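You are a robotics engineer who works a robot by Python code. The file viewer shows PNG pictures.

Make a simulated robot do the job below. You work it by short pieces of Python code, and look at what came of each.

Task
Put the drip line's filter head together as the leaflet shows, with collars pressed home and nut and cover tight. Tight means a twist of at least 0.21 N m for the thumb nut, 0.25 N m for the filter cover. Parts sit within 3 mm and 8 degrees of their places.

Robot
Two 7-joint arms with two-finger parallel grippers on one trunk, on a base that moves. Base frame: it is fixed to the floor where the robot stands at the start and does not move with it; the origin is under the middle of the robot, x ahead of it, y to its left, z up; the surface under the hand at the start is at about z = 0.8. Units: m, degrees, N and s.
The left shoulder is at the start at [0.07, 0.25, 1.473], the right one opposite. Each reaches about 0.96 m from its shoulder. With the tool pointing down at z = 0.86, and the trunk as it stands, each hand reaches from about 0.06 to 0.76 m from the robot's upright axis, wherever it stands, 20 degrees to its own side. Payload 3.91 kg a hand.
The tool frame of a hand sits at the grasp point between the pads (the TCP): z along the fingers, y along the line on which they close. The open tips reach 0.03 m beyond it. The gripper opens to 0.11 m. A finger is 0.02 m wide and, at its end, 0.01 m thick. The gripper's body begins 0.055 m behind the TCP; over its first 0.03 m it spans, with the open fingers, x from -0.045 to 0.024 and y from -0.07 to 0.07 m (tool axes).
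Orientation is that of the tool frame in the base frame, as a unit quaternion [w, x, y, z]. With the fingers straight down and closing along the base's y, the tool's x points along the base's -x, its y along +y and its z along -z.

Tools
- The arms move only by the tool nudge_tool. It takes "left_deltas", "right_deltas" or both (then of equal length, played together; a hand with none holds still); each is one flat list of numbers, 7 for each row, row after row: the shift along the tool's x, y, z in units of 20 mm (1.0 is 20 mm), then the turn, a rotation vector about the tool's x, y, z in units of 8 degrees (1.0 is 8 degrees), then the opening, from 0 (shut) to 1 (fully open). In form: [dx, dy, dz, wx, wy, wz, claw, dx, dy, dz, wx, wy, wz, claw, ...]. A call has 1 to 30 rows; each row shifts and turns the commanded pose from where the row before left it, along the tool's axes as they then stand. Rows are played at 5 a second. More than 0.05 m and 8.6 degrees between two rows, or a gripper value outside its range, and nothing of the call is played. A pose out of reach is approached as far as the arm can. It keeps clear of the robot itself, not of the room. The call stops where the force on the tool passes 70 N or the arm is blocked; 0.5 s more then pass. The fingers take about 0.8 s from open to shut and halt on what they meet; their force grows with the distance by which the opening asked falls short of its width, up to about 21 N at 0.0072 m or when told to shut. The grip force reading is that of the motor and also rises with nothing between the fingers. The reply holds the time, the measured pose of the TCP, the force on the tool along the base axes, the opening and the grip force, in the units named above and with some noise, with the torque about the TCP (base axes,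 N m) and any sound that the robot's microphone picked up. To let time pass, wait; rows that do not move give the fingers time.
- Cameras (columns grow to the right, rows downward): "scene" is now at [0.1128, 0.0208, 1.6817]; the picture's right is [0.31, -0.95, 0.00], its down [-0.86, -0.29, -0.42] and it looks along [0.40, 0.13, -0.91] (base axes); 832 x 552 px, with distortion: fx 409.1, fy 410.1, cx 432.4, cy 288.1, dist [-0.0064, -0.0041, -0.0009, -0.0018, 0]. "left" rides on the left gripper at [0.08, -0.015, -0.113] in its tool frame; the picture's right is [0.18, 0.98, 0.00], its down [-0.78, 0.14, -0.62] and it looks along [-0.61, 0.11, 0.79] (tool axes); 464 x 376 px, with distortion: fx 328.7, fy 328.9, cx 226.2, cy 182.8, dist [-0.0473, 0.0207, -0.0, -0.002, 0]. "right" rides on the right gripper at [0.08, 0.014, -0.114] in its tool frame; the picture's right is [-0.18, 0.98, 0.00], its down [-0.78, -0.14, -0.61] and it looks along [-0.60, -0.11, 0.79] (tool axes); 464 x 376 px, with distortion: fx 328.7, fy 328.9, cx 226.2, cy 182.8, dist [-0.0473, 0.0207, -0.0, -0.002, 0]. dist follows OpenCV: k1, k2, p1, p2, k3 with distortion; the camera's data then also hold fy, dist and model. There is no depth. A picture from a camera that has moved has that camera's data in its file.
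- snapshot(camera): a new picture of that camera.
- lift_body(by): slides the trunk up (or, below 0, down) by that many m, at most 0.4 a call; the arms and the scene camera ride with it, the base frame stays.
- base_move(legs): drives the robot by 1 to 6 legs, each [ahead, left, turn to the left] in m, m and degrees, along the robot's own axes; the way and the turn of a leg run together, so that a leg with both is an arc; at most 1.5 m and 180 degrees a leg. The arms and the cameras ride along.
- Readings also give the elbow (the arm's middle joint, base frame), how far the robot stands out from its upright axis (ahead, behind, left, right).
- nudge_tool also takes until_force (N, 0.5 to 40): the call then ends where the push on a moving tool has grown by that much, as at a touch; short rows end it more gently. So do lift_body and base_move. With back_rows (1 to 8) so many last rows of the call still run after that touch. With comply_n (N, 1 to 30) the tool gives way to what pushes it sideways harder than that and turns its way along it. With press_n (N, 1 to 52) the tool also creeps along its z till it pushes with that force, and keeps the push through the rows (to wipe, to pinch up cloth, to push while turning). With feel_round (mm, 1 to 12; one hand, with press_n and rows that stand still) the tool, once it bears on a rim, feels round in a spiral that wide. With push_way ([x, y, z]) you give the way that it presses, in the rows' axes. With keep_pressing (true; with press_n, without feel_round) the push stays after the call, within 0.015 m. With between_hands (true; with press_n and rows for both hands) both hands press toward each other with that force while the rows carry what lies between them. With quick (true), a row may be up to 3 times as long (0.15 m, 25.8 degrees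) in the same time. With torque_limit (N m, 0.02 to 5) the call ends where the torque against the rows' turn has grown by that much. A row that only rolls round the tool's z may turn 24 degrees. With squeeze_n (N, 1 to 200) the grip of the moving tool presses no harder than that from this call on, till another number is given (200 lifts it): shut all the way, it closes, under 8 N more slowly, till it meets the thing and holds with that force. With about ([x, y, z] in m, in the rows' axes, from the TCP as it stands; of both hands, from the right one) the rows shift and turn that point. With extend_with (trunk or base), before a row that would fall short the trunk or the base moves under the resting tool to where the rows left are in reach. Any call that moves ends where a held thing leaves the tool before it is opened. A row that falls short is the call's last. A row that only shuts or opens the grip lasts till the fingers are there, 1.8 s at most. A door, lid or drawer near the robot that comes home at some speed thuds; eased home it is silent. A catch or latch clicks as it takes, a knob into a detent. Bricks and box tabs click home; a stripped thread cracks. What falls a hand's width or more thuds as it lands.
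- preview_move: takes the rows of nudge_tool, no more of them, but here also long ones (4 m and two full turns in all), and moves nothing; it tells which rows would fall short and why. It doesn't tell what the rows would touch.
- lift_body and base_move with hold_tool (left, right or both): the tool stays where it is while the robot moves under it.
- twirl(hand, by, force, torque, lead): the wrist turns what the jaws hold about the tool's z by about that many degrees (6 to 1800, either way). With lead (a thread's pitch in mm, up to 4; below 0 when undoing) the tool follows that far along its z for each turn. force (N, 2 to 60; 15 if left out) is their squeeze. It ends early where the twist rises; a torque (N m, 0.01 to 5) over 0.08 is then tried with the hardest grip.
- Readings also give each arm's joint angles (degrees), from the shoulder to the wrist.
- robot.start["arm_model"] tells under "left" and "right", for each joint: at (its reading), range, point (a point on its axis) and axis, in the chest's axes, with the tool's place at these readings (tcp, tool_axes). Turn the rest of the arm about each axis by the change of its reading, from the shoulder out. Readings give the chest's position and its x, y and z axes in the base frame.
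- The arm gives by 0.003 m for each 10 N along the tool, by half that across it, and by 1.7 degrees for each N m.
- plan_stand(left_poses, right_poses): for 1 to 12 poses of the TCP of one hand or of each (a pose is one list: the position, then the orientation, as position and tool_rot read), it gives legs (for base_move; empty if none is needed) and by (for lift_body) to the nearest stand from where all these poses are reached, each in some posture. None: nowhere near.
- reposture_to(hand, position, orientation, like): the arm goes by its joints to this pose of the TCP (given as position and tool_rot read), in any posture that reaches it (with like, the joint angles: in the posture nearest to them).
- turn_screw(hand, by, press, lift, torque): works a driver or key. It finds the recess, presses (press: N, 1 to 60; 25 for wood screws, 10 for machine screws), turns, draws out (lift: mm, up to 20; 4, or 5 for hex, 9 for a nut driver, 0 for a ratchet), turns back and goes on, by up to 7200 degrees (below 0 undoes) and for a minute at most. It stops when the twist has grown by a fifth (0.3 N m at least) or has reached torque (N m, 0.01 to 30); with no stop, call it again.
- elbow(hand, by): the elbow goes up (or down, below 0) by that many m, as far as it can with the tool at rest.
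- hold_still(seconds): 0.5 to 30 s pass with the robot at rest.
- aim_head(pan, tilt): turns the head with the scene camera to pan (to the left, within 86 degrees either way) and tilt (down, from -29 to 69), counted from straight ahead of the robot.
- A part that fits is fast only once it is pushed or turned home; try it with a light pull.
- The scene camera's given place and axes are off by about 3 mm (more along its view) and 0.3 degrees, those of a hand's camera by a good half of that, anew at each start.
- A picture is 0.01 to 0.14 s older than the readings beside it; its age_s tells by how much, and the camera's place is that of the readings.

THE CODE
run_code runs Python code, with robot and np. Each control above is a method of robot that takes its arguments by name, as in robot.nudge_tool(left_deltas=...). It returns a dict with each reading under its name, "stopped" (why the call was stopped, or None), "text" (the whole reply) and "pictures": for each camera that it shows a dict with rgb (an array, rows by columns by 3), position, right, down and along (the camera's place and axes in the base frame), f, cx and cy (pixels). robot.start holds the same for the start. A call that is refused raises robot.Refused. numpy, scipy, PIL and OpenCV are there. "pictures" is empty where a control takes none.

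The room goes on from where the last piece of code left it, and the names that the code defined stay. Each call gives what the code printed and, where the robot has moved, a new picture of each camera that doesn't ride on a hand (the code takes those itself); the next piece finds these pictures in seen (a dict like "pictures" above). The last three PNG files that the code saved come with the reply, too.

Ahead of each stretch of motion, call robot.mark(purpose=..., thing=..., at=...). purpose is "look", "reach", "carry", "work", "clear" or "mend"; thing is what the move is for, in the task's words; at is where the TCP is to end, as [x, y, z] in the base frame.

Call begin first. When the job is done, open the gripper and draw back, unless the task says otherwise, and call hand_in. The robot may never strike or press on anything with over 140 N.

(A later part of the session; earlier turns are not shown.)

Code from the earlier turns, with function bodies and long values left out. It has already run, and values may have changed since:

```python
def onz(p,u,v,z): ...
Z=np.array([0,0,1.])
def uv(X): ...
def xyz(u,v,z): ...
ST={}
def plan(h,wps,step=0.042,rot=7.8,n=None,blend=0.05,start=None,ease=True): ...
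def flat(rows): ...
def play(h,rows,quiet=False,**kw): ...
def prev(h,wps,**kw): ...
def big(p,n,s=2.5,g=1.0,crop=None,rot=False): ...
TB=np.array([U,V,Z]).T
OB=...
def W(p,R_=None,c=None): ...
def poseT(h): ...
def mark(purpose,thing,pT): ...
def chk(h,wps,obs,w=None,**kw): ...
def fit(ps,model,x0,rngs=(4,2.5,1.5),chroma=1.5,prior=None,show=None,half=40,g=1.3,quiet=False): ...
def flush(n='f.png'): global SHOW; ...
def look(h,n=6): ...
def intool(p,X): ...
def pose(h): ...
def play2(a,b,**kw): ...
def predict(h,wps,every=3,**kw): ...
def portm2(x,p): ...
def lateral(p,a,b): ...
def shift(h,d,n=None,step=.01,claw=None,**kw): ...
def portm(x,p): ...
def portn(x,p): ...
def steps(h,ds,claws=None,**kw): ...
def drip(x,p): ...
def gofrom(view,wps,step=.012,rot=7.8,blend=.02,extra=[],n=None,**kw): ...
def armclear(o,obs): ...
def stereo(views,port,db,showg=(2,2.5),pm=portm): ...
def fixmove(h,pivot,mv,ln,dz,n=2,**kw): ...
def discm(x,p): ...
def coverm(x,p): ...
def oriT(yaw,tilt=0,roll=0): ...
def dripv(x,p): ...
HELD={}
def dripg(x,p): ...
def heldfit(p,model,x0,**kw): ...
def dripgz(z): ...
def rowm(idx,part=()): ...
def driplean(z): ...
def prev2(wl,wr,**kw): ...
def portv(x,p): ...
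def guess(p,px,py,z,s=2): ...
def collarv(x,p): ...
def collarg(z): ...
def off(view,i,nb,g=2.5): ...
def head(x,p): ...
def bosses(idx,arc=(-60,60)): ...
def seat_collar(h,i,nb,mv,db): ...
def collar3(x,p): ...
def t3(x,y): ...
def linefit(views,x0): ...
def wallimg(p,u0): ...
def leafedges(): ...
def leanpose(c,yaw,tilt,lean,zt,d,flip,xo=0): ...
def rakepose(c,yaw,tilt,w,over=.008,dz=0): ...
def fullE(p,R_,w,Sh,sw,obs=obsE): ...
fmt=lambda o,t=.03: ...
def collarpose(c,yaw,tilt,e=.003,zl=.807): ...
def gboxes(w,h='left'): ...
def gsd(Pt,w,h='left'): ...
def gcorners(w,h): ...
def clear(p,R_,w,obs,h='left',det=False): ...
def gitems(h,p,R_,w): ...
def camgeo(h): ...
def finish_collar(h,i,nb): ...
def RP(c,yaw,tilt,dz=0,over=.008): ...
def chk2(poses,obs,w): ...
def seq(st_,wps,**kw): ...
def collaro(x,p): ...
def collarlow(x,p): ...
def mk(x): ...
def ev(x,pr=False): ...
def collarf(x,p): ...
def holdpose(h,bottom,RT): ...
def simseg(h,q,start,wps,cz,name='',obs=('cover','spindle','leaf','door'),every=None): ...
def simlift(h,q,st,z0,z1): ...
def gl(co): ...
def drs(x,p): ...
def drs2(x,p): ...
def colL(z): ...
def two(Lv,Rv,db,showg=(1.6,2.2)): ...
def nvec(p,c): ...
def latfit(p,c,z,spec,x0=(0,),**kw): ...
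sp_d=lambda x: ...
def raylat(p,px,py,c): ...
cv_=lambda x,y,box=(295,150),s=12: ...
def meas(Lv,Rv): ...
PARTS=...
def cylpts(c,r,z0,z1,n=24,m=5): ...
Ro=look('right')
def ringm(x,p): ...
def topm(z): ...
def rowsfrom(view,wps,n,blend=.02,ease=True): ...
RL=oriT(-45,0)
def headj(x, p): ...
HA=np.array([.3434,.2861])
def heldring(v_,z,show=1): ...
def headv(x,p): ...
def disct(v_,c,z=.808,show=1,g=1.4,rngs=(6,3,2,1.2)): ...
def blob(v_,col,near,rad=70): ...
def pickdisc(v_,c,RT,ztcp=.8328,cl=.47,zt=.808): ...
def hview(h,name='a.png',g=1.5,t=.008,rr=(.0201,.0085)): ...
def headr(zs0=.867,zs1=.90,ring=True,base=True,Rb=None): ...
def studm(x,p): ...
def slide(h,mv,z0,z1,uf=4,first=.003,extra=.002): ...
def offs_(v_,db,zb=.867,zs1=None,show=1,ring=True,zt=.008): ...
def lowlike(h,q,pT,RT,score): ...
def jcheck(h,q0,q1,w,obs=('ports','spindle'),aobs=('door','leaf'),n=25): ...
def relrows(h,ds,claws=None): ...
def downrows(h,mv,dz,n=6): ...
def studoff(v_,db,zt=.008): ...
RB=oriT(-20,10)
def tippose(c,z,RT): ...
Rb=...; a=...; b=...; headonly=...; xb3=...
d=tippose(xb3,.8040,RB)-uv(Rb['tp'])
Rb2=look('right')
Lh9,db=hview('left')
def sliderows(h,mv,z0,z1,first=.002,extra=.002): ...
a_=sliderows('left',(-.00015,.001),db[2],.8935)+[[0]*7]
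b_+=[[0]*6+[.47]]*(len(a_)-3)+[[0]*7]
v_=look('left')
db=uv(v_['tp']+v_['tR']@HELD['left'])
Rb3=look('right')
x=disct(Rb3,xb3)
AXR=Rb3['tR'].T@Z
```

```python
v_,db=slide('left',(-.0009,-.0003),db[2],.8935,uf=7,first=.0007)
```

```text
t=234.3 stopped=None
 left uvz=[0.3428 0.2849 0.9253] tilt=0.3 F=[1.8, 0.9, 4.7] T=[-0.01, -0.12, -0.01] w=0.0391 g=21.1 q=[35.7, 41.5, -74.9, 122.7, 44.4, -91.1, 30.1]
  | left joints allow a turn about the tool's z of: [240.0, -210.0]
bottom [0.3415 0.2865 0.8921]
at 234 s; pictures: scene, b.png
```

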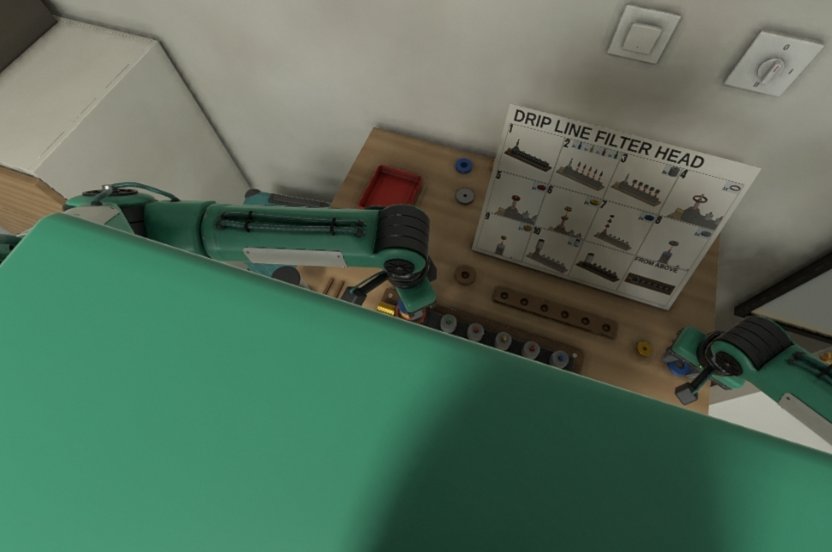

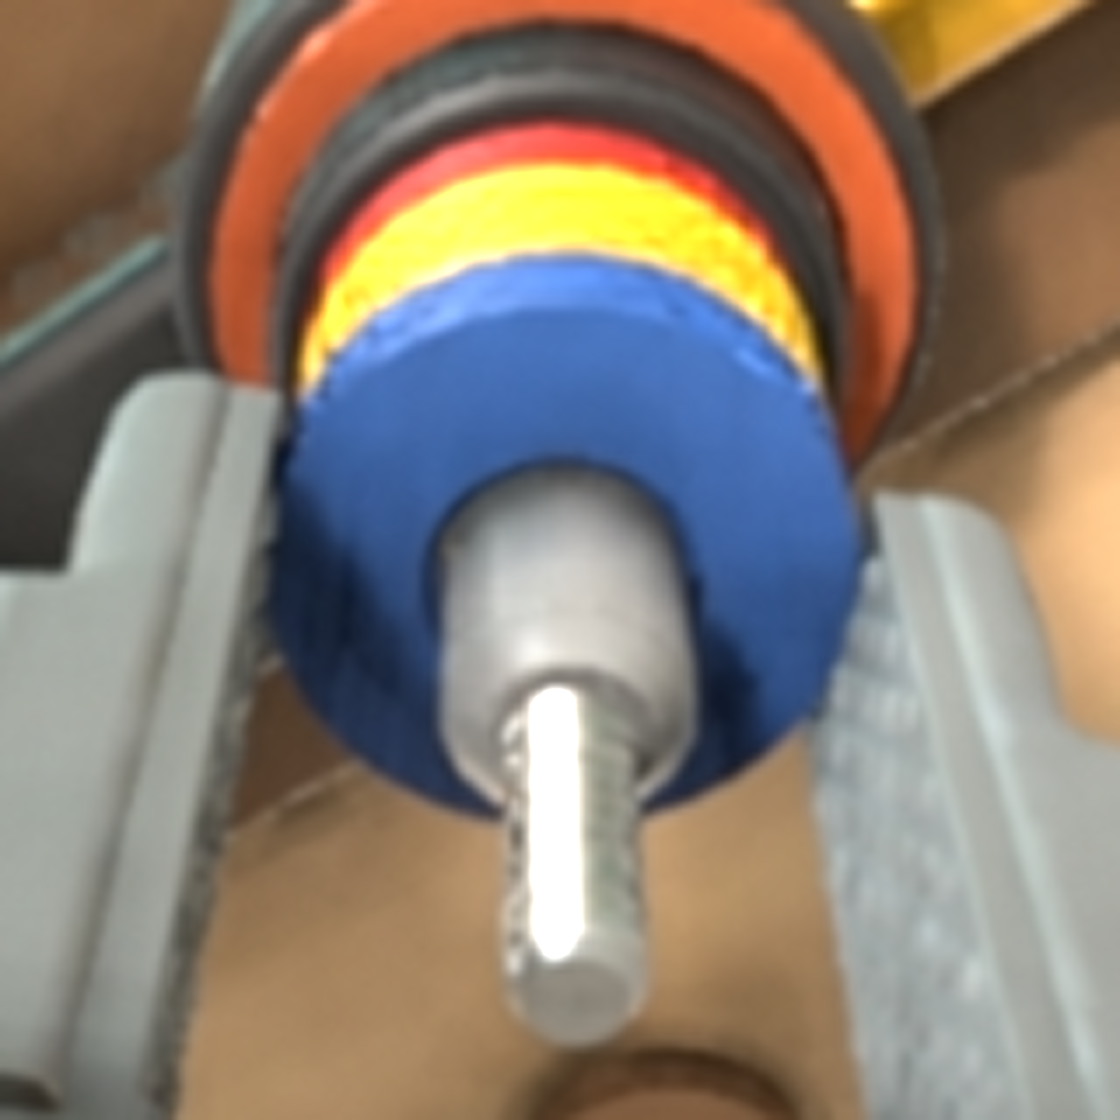

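```python
pl,Rl=poseT('left')
mark('clear','blue disc on the spindle',[*pl[:2],.995])
r=play('left',[[0]*6+[.47]])
OB['stack']=cylpts(HA,.0205,.867,.91,24,5)
RF=oriT(-20,12)
wl=[W([*pl[:2],.998],RL,.5),W([.50,.325,.985],oriT(-35,6),.52),W([.68,.32,.925],RF,.52),W(tippose(PARTS['b2'],.845,RF),RF,.52)]
chk('left',wl+[W(tippose(PARTS['b2'],.804,RF),RF,.5)],['spindle','orange','plate'],blend=.025);o=predict('left',wl+[W(tippose(PARTS['b2'],.804,RF),RF,.5)],every=4,blend=.025);armclear(o,['cover','leaf'])
prev('left',wl+[W(tippose(PARTS['b2'],.804,RF),RF,.5)])
RR2=oriT(75,10)
wr=[W([.412,-.225,.885],RB,0),W([.33,-.11,.935],RB,0),W([.30,.05,.95],oriT(5,10),0),W([.325,.20,.988],oriT(65,10),0),W(holdpose('right',[*HA,.9545],RR2),RR2,0)]
chk('right',wr,['spindle','ports','nut'],w=.04,blend=.04);o=predict('right',wr,every=3,blend=.04);armclear(o,['door'])
b_,ps=plan('right',wr,blend=.04);a_,_=plan('left',wl,blend=.025,step=.034);print(len(a_),len(b_))
print([np.round(uv(q+Q@HELD['right']),3) for q,Q,c in ps[-6:]])
a_=a_+[[0]*6+[a_[-1][6]]]*(len(b_)-len(a_));print(robot.preview_move(left_deltas=flat(a_),right_deltas=flat(b_))['text'])
```

```text
t=235.3 stopped=None
 left uvz=[0.3428 0.2842 0.9253] tilt=0.2 F=[0.2, 0.1, -0.4] T=[-0.02, 0.03, 0.03] w=0.0519 g=0.0 q=[35.7, 41.4, -74.9, 122.6, 44.5, -91.2, 30.1]
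  | left_mean force: [0.51, 0.06, -0.39]
  | right_mean force: [0.28, 0.19, 0.12]
  | left joints allow a turn about the tool's z of: [240.0, -210.0]
clearance {'wall': 30.3, 'table': 1.9, 'leaf': 41.1, 'spindle': 16.6, 'orange': 32.1, 'plate': 41.0}
0 [ 37.  42. -74. 125.  47. -93.  31.] elbow [0.236 0.639 1.13 ] wrist [0.343 0.284 1.137]
4 [ 44.  43. -65. 115.  55. -91.  25.] elbow [0.262 0.645 1.16 ] wrist [0.444 0.322 1.178]
8 [ 48.  33. -63.  87.  53. -81.  20.] elbow [0.308 0.589 1.151] wrist [0.578 0.335 1.137]
12 [ 55.  13. -62.  42.  53. -65.   5.] elbow [0.375 0.458 1.159] wrist [0.706 0.322 1.063]
14 [ 56.   6. -61.  26.  54. -58.  -2.] elbow [0.381 0.411 1.159] wrist [0.713 0.321 1.019]
arm clearance {'cover': 167, 'leaf': 61}
15 rows: every row is in reach
clearance {'table': 8.3, 'spindle': 20.5, 'ports': 25.9, 'nut': 20.6}
0 [ 24.  61. -63. 108.  41. -65.  71.] elbow [ 0.141 -0.456  1.188] wrist [ 0.384 -0.217  1.041]
3 [ 24.  60. -64. 125.  37. -79.  83.] elbow [ 0.143 -0.452  1.182] wrist [ 0.33  -0.142  1.103]
6 [ 26.  47. -70. 132.  30. -93.  85.] elbow [ 0.179 -0.395  1.121] wrist [ 0.285 -0.04   1.128]
9 [ 32.  32. -78. 130.  29. -99.  74.] elbow [ 0.236 -0.31   1.08 ] wrist [0.271 0.054 1.141]
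12 [ 39.  25. -82. 126.  35. -97.  58.] elbow [ 0.283 -0.263  1.087] wrist [0.284 0.101 1.155]
15 [ 46.  18. -85. 120.  42. -94.  40.] elbow [ 0.324 -0.216  1.105] wrist [0.302 0.149 1.169]
18 [ 51.   6. -86. 107.  48. -91.  23.] elbow [ 0.357 -0.132  1.122] wrist [0.329 0.234 1.174]
19 [ 51.   3. -87. 104.  49. -90.  21.] elbow [ 0.359 -0.117  1.125] wrist [0.333 0.249 1.174]
arm clearance {'door': 51}
17 20
[array([0.321, 0.16 , 0.945]), array([0.324, 0.18 , 0.95 ]), array([0.328, 0.205, 0.954]), array([0.334, 0.241, 0.955]), array([0.34 , 0.27 , 0.955]), array([0.343, 0.286, 0.955])]
every row is in reach
at 235 s; pictures: scene
```

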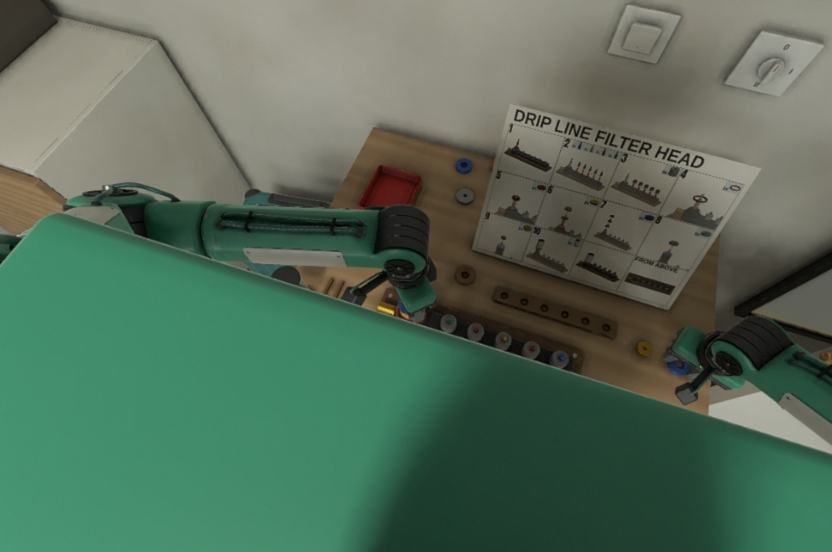

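```python
mark('carry','second blue disc to the spindle (left hand: on to the third blue disc)',[*HA,.933])
r=play2(a_,b_)
Rh8,db=hview('right');Lb2=look('left');big(Lb2,'b.png',2,1.3);print('axis',TB.T@Rh8['tR']@AXR)
a=fit(Rh8,headonly,HA,rngs=(3,2,1.2),show=1,g=2);b=disct(Rh8,db[:2],db[2]+.008,rngs=(2,1.2));print((a-b)*1000)
g0=blob(Lb2,'b',PARTS['b2']);xb2=disct(Lb2,g0);flush()
```

```text
t=240.5 stopped=None
 left uvz=[0.7475 0.3063 0.8732] tilt=12.0 F=[0.5, -0.3, -1.3] T=[-0.02, 0.01, 0.0] w=0.0572 g=0.0 q=[55.4, 12.0, -61.5, 41.2, 51.8, -64.7, 4.9]
 right uvz=[0.3411 0.2841 0.9825] tilt=9.9 F=[0.5, -0.8, 0.6] T=[-0.04, 0.0, -0.03] w=0.0384 g=20.9 q=[50.8, 3.3, -86.7, 104.7, 47.9, -90.5, 21.6]
  | left joints allow a turn about the tool's z of: [180.0, -180.0]
  | right joints allow a turn about the tool's z of: [150.0, -220.0]
elbows [0.3739 0.4551 1.1596] [ 0.3571 -0.1116  1.1194]
bottom [0.3422 0.289  0.9502]
axis [-0.0076  0.0032  1.    ]
fit [0.3439 0.2863] med res 0.00
fit [0.3423 0.289 ] med res 0.02
[ 1.657  -2.7308]
fit [0.7567 0.3008] med res 0.00
at 240 s; pictures: scene, a.png, b.png, f.png
```

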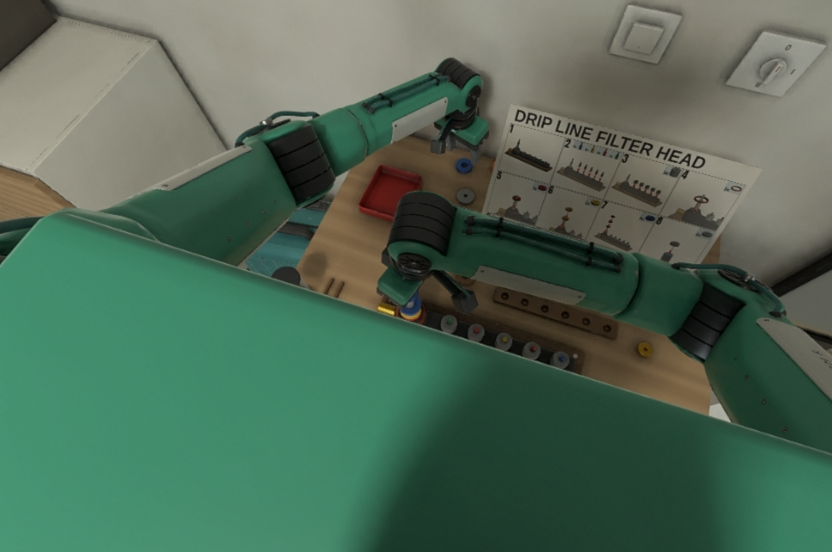

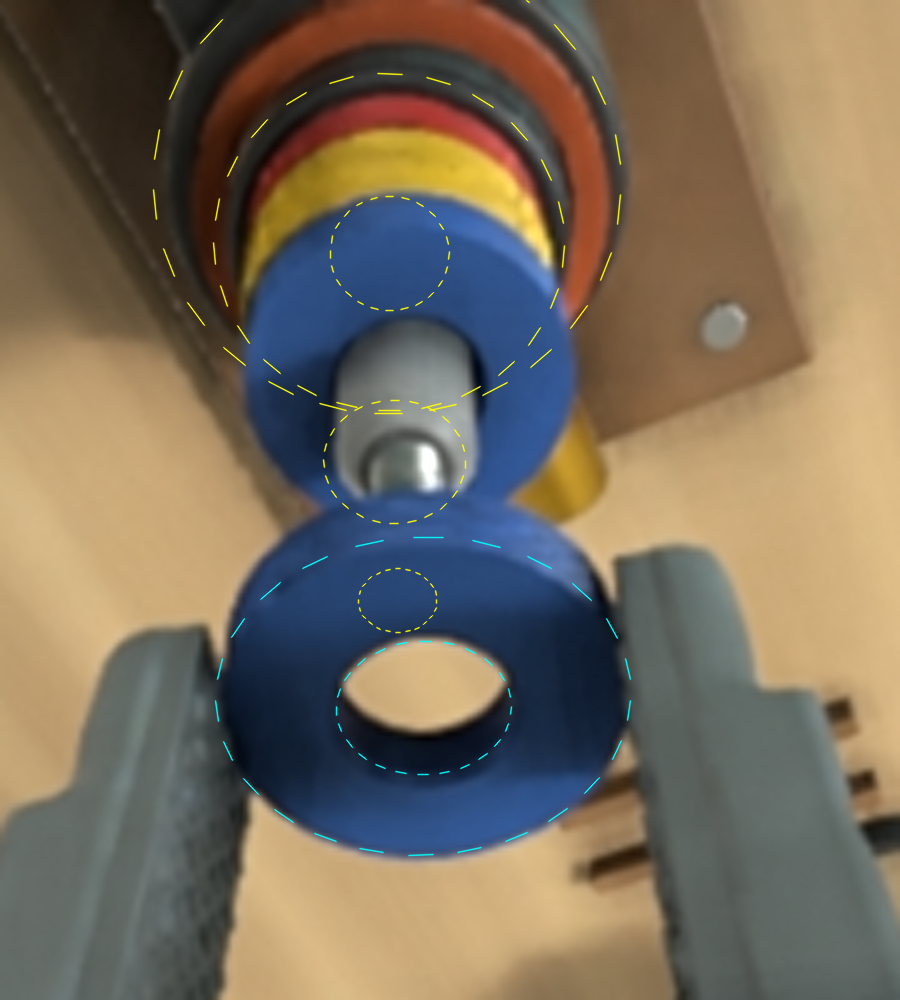

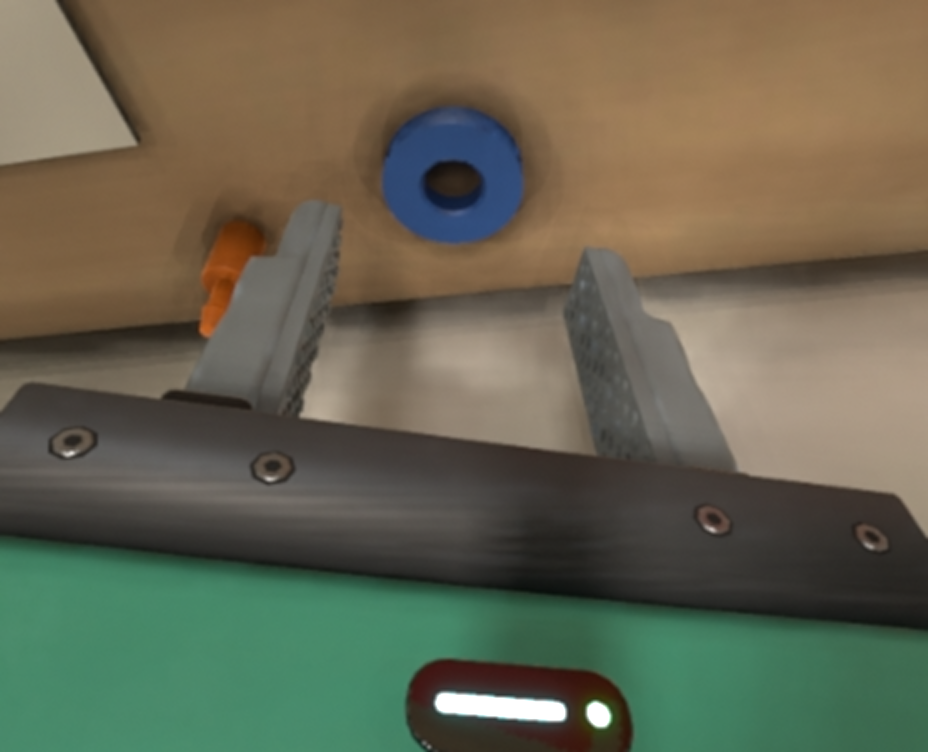

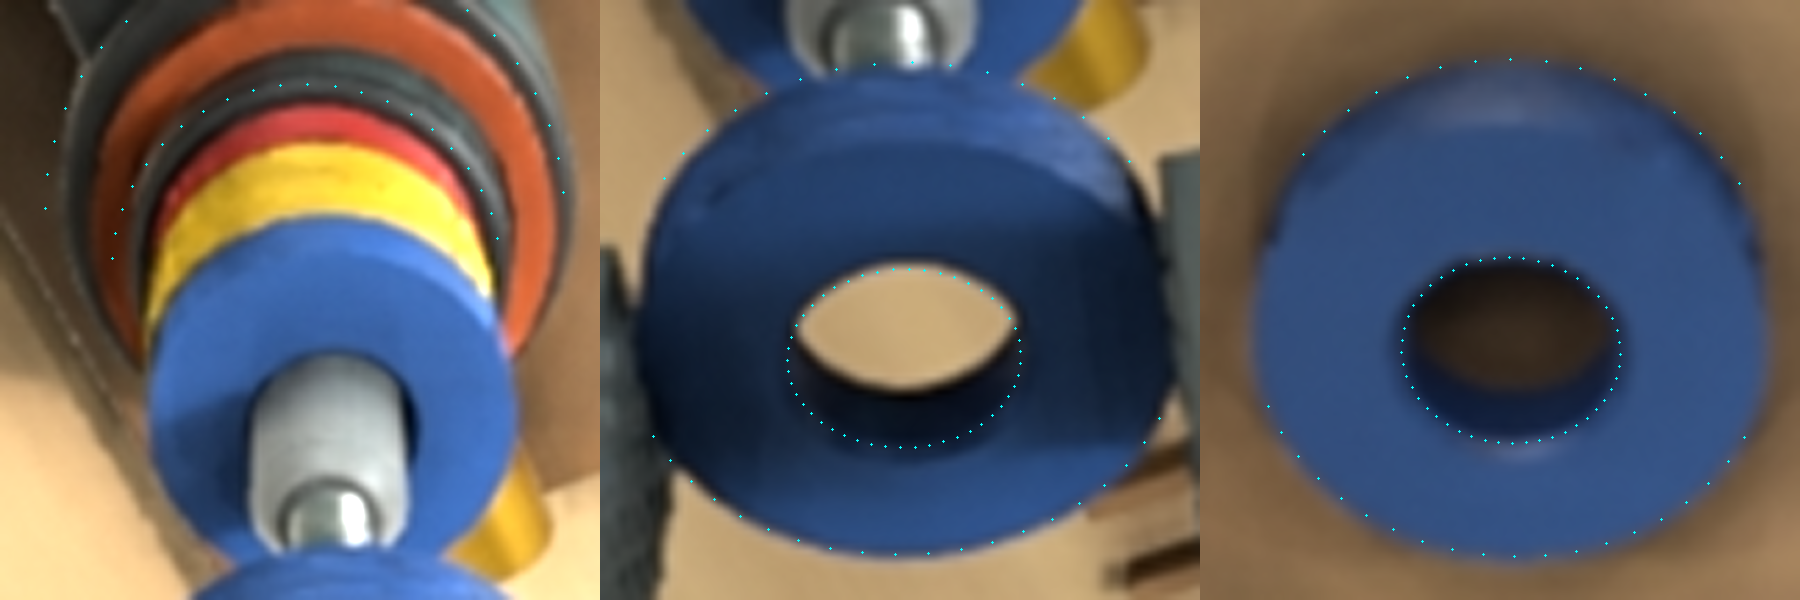

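```python
def stackm(zt,arc=(60,120)):
    return lambda x,p:(xyz(x[0],x[1],0),Z,[('s',.008,zt+.006,.008,.915),('c',.0203,zt,[arc,(360-arc[1],360-arc[0])]),('c',.0203,.867,(-50,50)),('c',.0203,.8754,(-50,50))])
a=fit(Rh8,stackm(.9006),(.342,.287),rngs=(3,2,1.2),show=1,g=1.6,chroma=2.5);print((a-b)*1000);flush()
```

```text
fit [0.3422 0.2868] med res 0.05
[-0.0833 -2.2011]
at 240 s; pictures: f.png
```

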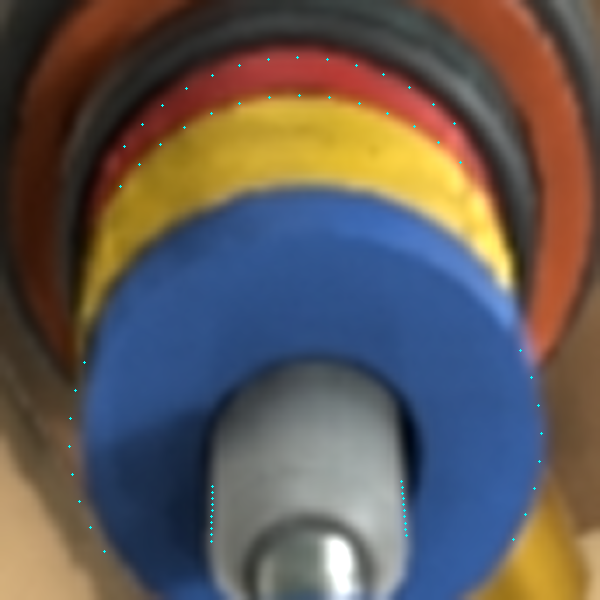

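```python
r=play('right',downrows('right',(-.0001,-.0018),db[2]-.9255,6),until_force=4)
Rh9,db=hview('right');m1,m2=studoff(Rh9,db)
```

```text
t=242.1 stopped=None
 right uvz=[0.3419 0.2807 0.96  ] tilt=9.9 F=[1.2, 0.1, 0.6] T=[0.0, 0.01, 0.02] w=0.0384 g=21.3 q=[49.3, 4.2, -88.0, 103.3, 46.2, -88.1, 20.5]
  | right joints allow a turn about the tool's z of: [160.0, -220.0]
bottom [0.3431 0.2858 0.9281]
fit [0.3431 0.286 ] med res 0.00
fit [0.3429 0.2873] med res 0.08
fit [0.3431 0.2872] med res 0.04
head [-0.0479  1.1316] stud [-0.1766  1.3064]
at 242 s; pictures: scene, a.png, f.png
```

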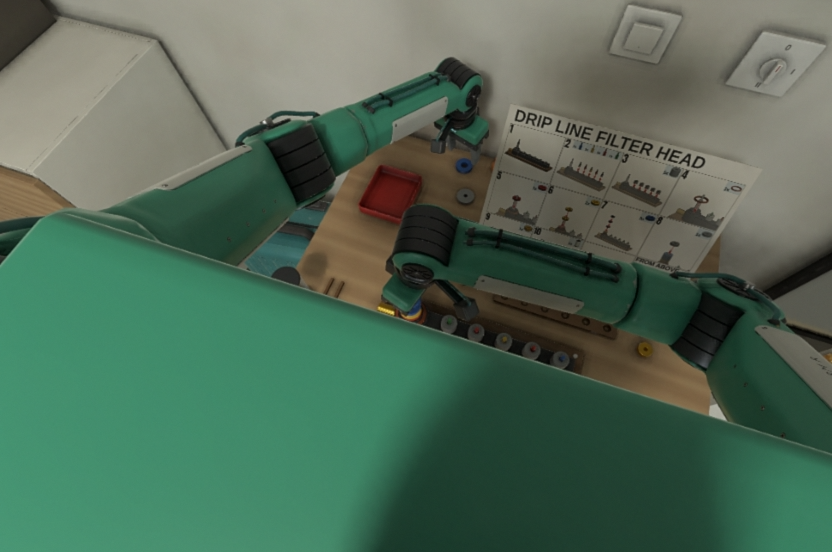

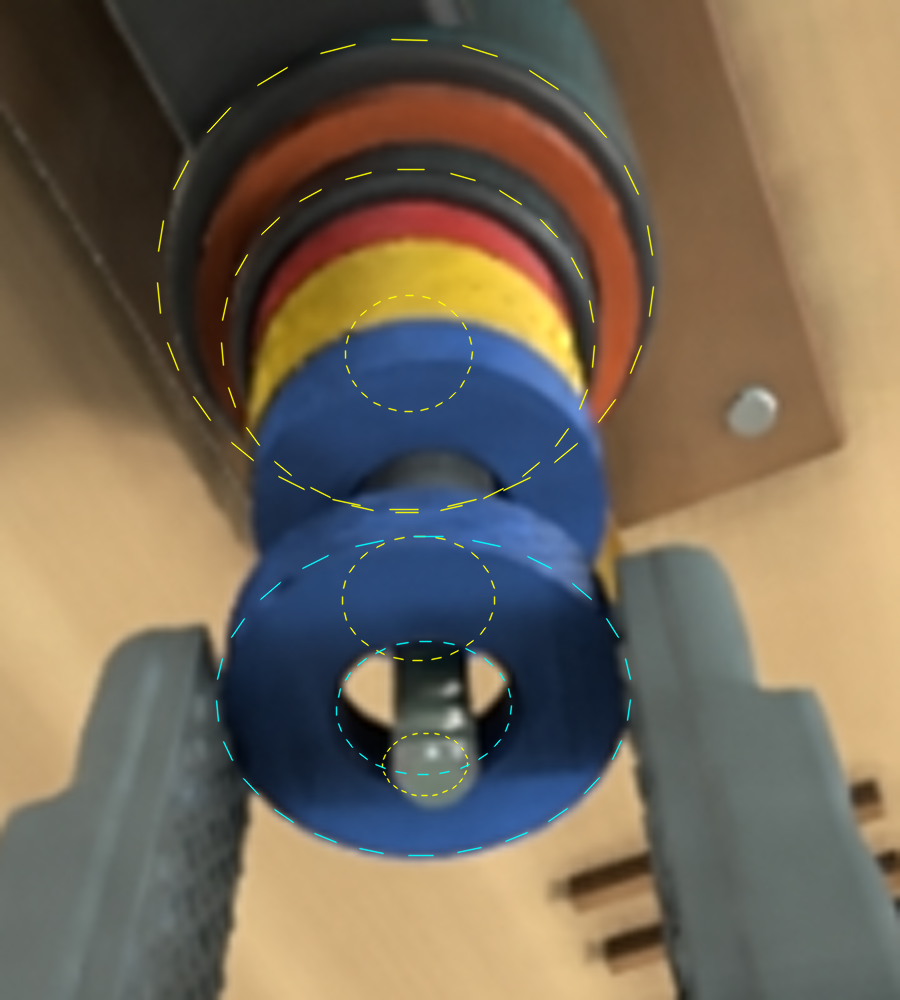

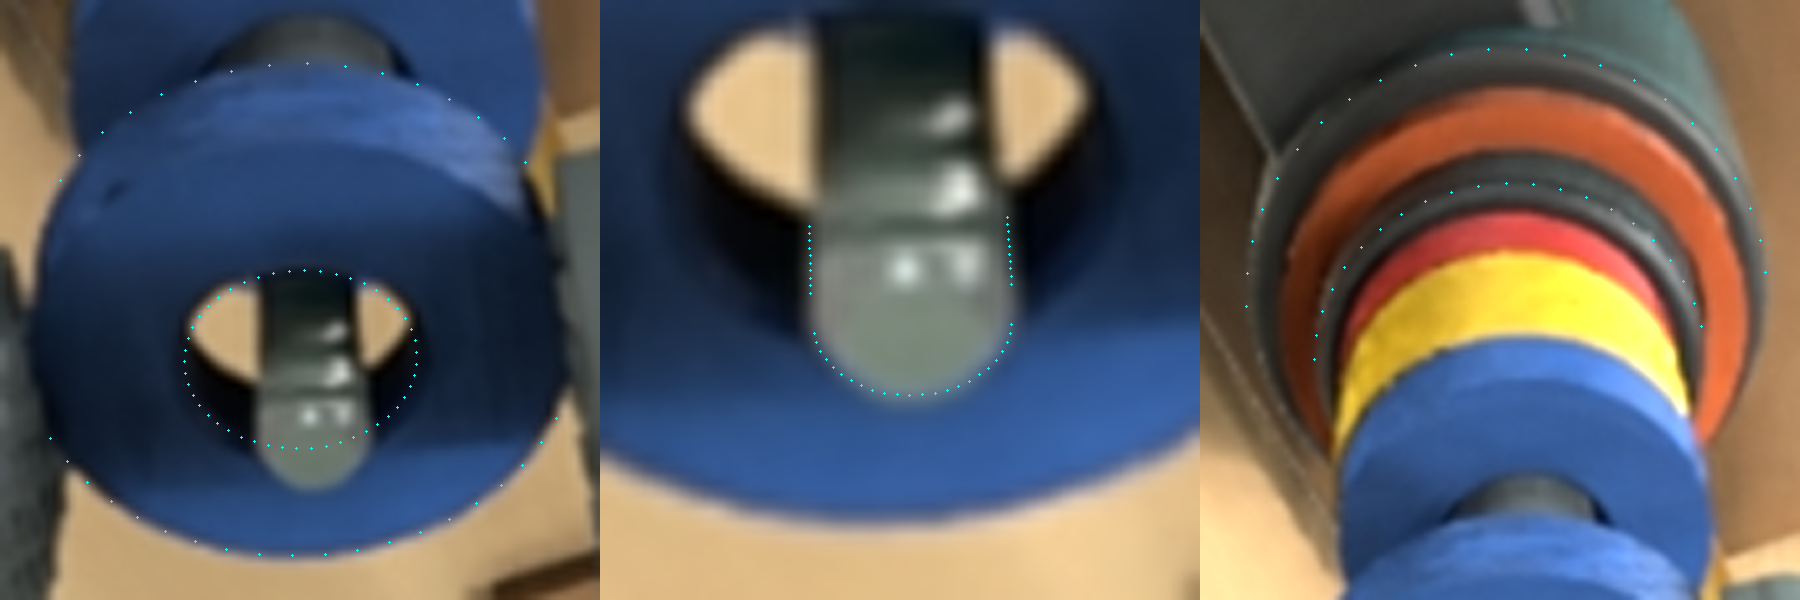

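```python
v_,db=slide('right',(-.0002,.0011),db[2],.9008,uf=7,first=.002)
```

```text
t=244.3 stopped=stopped in row 8 (right hand): the force on the tool changed by as much as was asked; the commanded pose now lies on the row's line, as far along as the tool got
 right uvz=[0.3404 0.2818 0.9353] tilt=10.1 F=[1.0, 0.1, -0.7] T=[0.03, 0.01, 0.02] w=0.0384 g=20.7 q=[47.7, 4.2, -89.3, 100.9, 44.4, -85.6, 19.5]
  | right joints allow a turn about the tool's z of: [160.0, -220.0]
  | stopped in row 8 (right hand): the force on the tool changed by as much as was asked; the commanded pose now lies on the row's line, as far along as the tool got
bottom [0.3425 0.2874 0.9033]
at 244 s; pictures: scene, b.png
```

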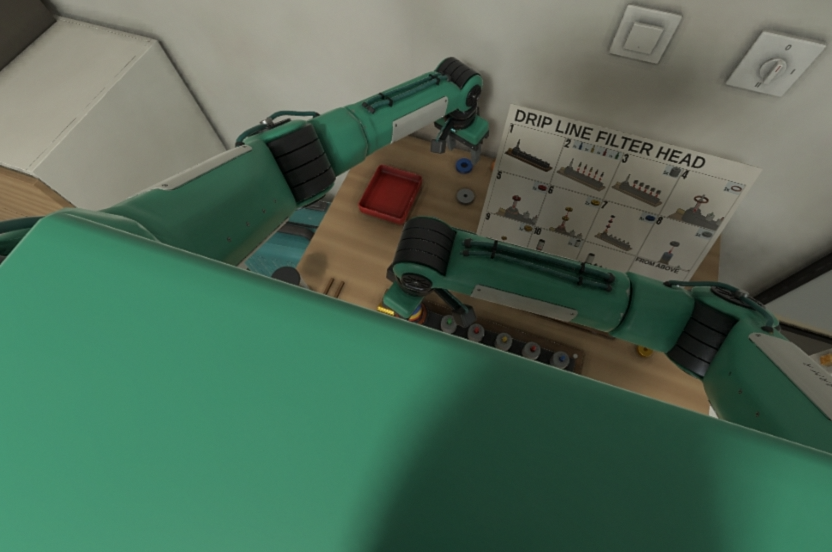

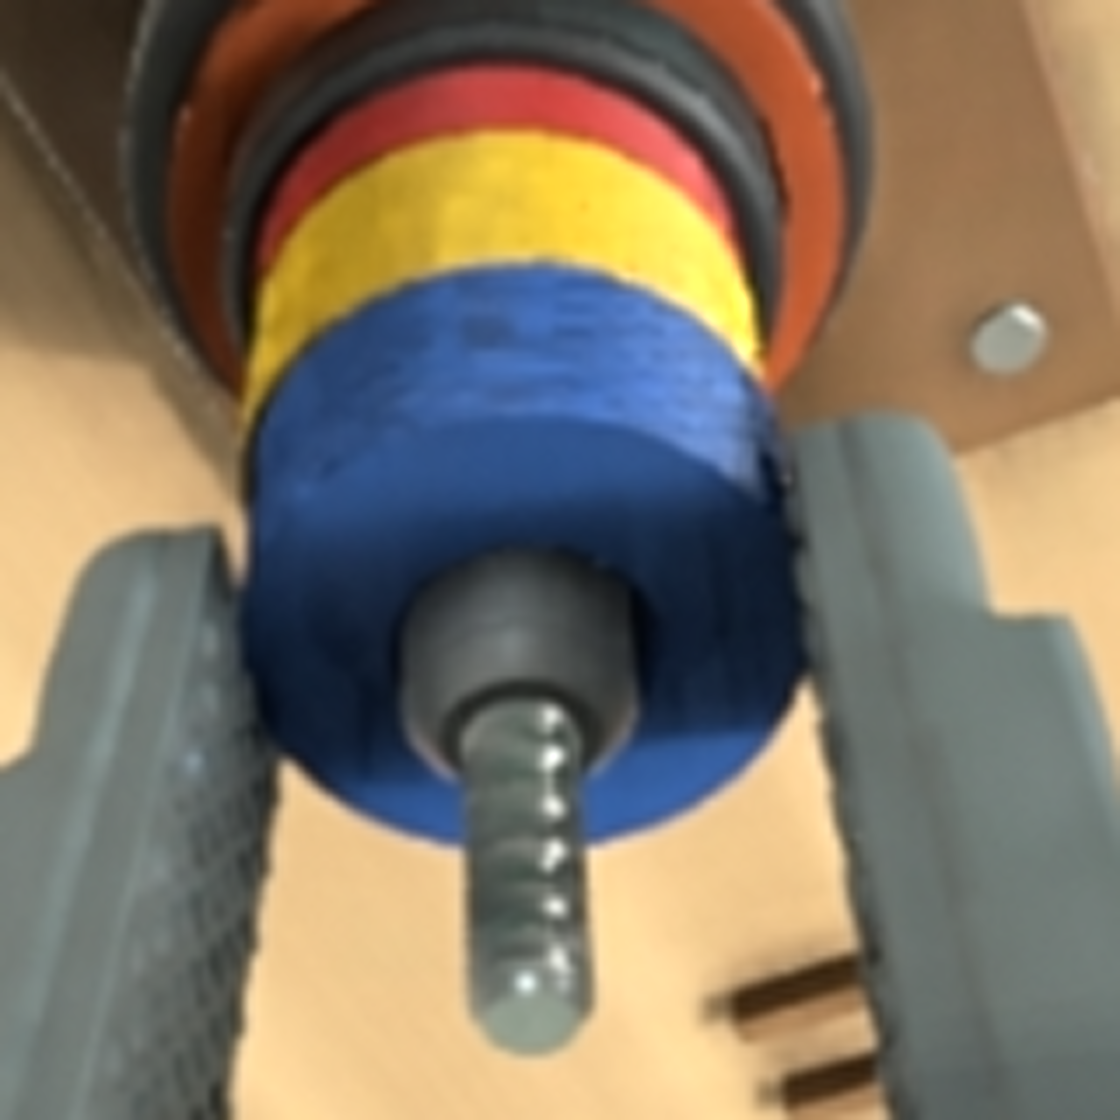

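```python
pr,Rr=poseT('right')
mark('clear','blue disc on the spindle',pr+[-.015,-.07,.025])
r=play('right',[[0]*6+[.47]])
PARTS['nut']=(.4309,-.1605);q0=ST['right_joint angles'];st_=pose('right')
for um,yw in [(.31,20),(.31,0),(.31,-20),(.33,-20)]:
    wr=[W(pr+[0,0,.02],Rr,.47),W([.324,.21,.955],oriT(68,8),.45),W([um,.05,.945],oriT(yw+10,0),.42),W([.39,-.09,.915],oriT(yw,0),.4),W([*PARTS['nut'],.872],oriT(yw,0),.4),W([*PARTS['nut'],.832],oriT(yw,0),.4)]
    simseg('right',q0,st_,wr,1.371,str((um,yw)),obs=('door','leaf'));chk('right',wr,['door','ports','spindle','stack'],blend=.03)
```

```text
t=244.9 stopped=None
 right uvz=[0.3388 0.2817 0.9346] tilt=9.9 F=[0.0, 0.3, -0.7] T=[-0.02, -0.01, 0.01] w=0.0514 g=0.2 q=[47.7, 4.3, -89.3, 101.1, 44.4, -85.7, 19.6]
  | left_mean force: [0.08, -0.26, -0.18]
  | right_mean force: [0.18, 0.4, -0.18]
  | right joints allow a turn about the tool's z of: [160.0, -220.0]
(0.31, 20) [ 35.  52. -73. 101.  52. -70.  31.] elbow [ 0.202 -0.417  1.16 ] margin 18 err 0.000 {'door': 37, 'leaf': 162}
clearance {'table': 2.0, 'ports': 9.0, 'spindle': 15.4, 'stack': 3.9}
(0.31, 0) [ 30.  51. -66. 101.  50. -73.  49.] elbow [ 0.188 -0.413  1.143] margin 15 err 0.000 {'door': 47, 'leaf': 162}
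clearance {'table': 2.0, 'ports': 9.1, 'spindle': 15.4, 'stack': 3.9}
(0.31, -20) [ 25.  49. -59. 101.  48. -76.  66.] elbow [ 0.172 -0.405  1.125] margin 13 err 0.000 {'door': 53, 'leaf': 162}
clearance {'table': 2.0, 'ports': 11.7, 'spindle': 15.4, 'stack': 3.9}
(0.33, -20) [ 25.  49. -59. 101.  48. -76.  66.] elbow [ 0.172 -0.405  1.125] margin 13 err 0.000 {'door': 53, 'leaf': 162}
clearance {'table': 2.0, 'ports': 17.2, 'spindle': 15.4, 'stack': 3.9}
at 245 s; pictures: scene
```

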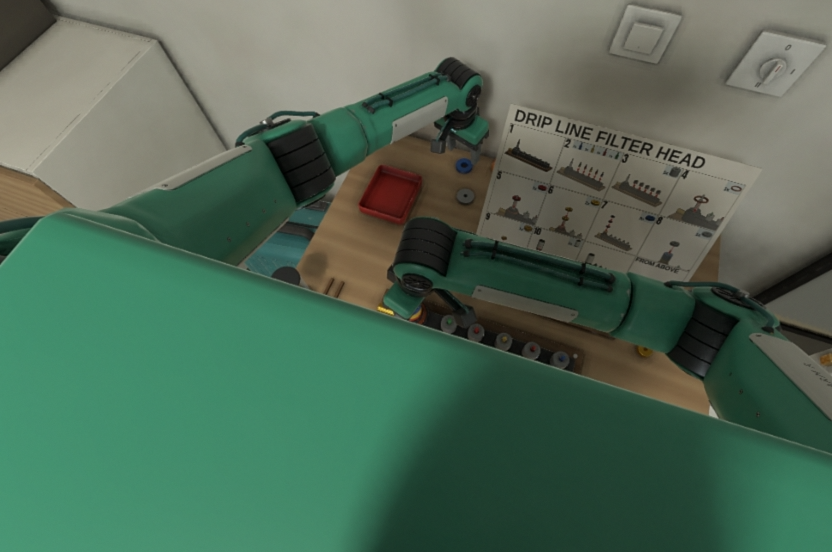

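```python
RN=oriT(-10,0)
wr=[W(pr+[0,0,.022],Rr,.47),W([.324,.21,.958],oriT(68,8),.45),W([.315,.05,.952],oriT(0,0),.42),W([.39,-.09,.925],RN,.4),W([*PARTS['nut'],.872],RN,.4)]
chk('right',wr,['door','ports','spindle'],blend=.03);o=predict('right',wr,every=30,blend=.03);armclear(o,['door'])
b_,_=plan('right',wr,blend=.03)
d=tippose(xb2,.8042,RF)-uv(Lb2['tp']);print(d);d[2]-=.0003
a_=relrows('left',[[d[0]/3,d[1]/3,d[2]*w_] if i<3 else [0,0,d[2]*w_] for i,w_ in enumerate([.13,.18,.18,.18,.15,.10,.05,.03])],claws=[.52,.51,.5,.49,.48,.47,.47,.47])
a_=[[0]*6+[.52]]*(len(b_)-len(a_))+a_+[[0]*7];b_=b_+[[0]*6+[.4]]
t_=robot.preview_move(left_deltas=flat(a_),right_deltas=flat(b_))['text'];print(len(a_),t_)
if t_.startswith('every'):
    mark('reach','third blue disc (right hand: thumb nut)',tippose(xb2,.8042,RF))
    r=play2(a_,b_)
    v2=look('left');x=disct(v2,xb2);HELD['left']=intool(v2,xyz(*x,.8));AXL=v2['tR'].T@Z;print('tcp',uv(v2['tp']),'tip z',(v2['tp']+v2['tR']@[0,0,.03])[2],'held',HELD['left']*1000,AXL)
    Rn=look('right');big(Rn,'b.png',2,1.4);big(Rn,'a.png',12,1.3,(185,60,265,140));flush()
```

```text
clearance {'table': 42.0, 'ports': 19.4, 'spindle': 15.4}
0 [ 49.   4. -88. 103.  46. -88.  20.] elbow [ 0.349 -0.123  1.111] wrist [0.331 0.246 1.143]
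17 [ 29.  52. -61. 106.  51. -78.  58.] elbow [ 0.181 -0.419  1.152] wrist [ 0.431 -0.16   1.062]
arm clearance {'door': 51}
[ 0.0028 -0.0033 -0.0403]
19 every row is in reach
t=250.7 stopped=None
 left uvz=[0.7518 0.3031 0.8328] tilt=12.1 F=[-0.7, -0.2, 1.5] T=[0.01, -0.02, 0.0] w=0.0387 g=20.4 q=[55.4, 6.3, -60.4, 28.0, 52.6, -58.2, -1.5]
 right uvz=[ 0.4326 -0.1613  0.8745] tilt=0.1 F=[-0.8, 0.4, 0.5] T=[0.0, 0.0, 0.01] w=0.0445 g=0.0 q=[28.9, 52.6, -60.6, 106.4, 50.9, -78.2, 58.5]
  | left joints allow a turn about the tool's z of: [170.0, -180.0]
  | right joints allow a turn about the tool's z of: [180.0, -240.0]
elbows [0.3785 0.4174 1.1544] [ 0.1772 -0.4206  1.1555]
fit [0.7567 0.3011] med res 0.00
tcp [0.752  0.3028 0.8333] tip z 0.8039550998928529 held [ 2.143   0.0149 33.5848] [-0.2102  0.0004 -0.9777]
at 251 s; pictures: scene, b.png, a.png, f.png
```

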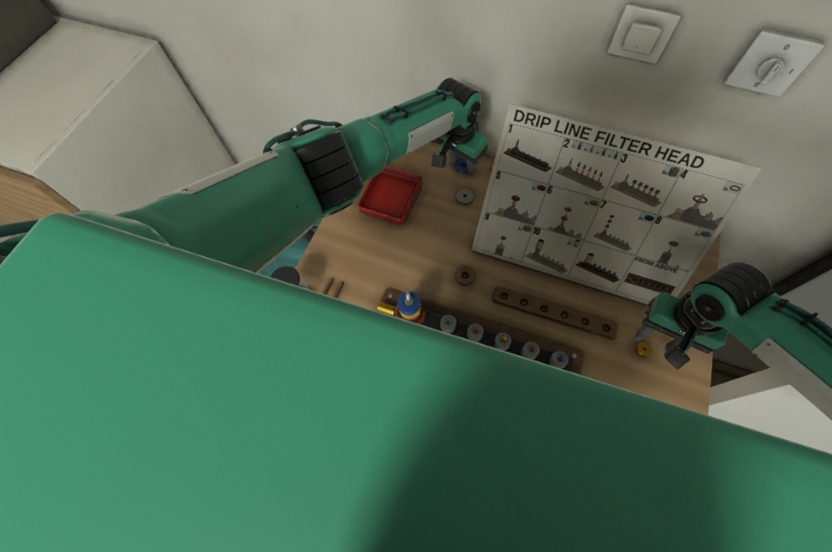

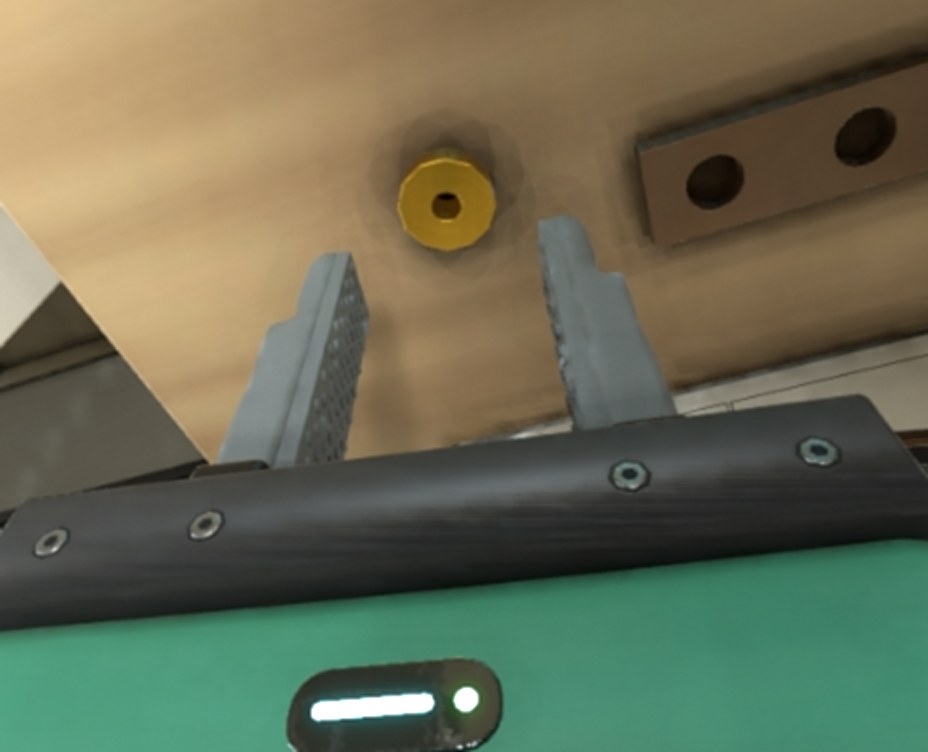

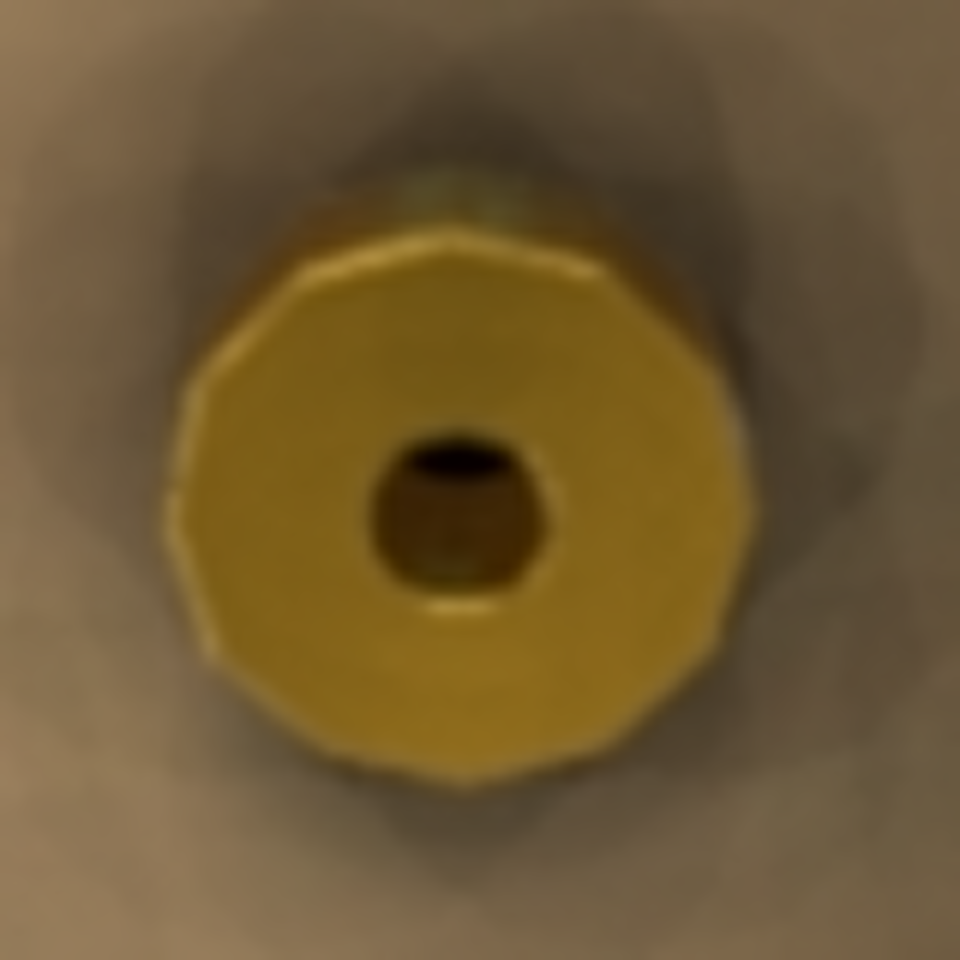

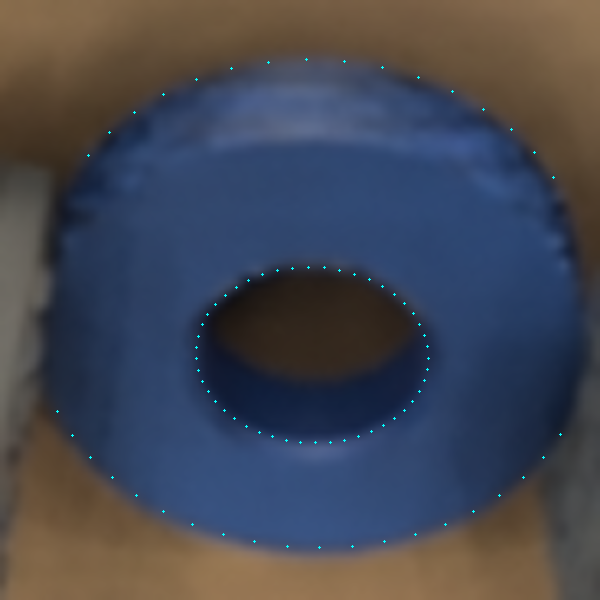

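```python
def nutm(z=None): return lambda x,p:(xyz(x[0],x[1],z or x[4]),Z,[('c',x[2],0,'all'),('c',x[3],0,'all')])
xn=fit([Rn,Rb,Ro],nutm(),[.431,-.1605,.0138,.0042,.812],rngs=(3,2,1.2),show=1,g=1.5,chroma=2.5)
cs=[(455,232),(600,268),(715,378),(758,505),(718,645),(612,748),(466,788),(325,752),(212,660),(166,512),(192,385),(300,272)]
P_=np.array([uv(onz(Rn,*cv_(*c_,box=(185,60)),.813))[:2] for c_ in cs]);cn=P_.mean(0);an=np.degrees(np.arctan2(*(P_-cn).T[::-1]))
print(cn,np.hypot(*(P_-cn).T).round(4),(an%30).round(1))
xn2=fit(Rn,nutm(.813),[*cn,.0138,.0042],rngs=(3,2,1.2),show=1,g=1.5,chroma=2.5);flush()
```

```text
fit [ 0.4287 -0.1609  0.0137  0.0041  0.8141] med res 0.01
[ 0.4292 -0.161 ] [0.0139 0.0138 0.0137 0.0141 0.014  0.0142 0.0143 0.014  0.0141 0.0139 0.014  0.014 ] [10.4 12.  10.3 12.7 12.1 11.3 10.7 11.3 11.3  8.7 11.8 10.9]
fit [ 0.4292 -0.1612  0.0138  0.0041] med res 0.05
at 251 s; pictures: f.png
```

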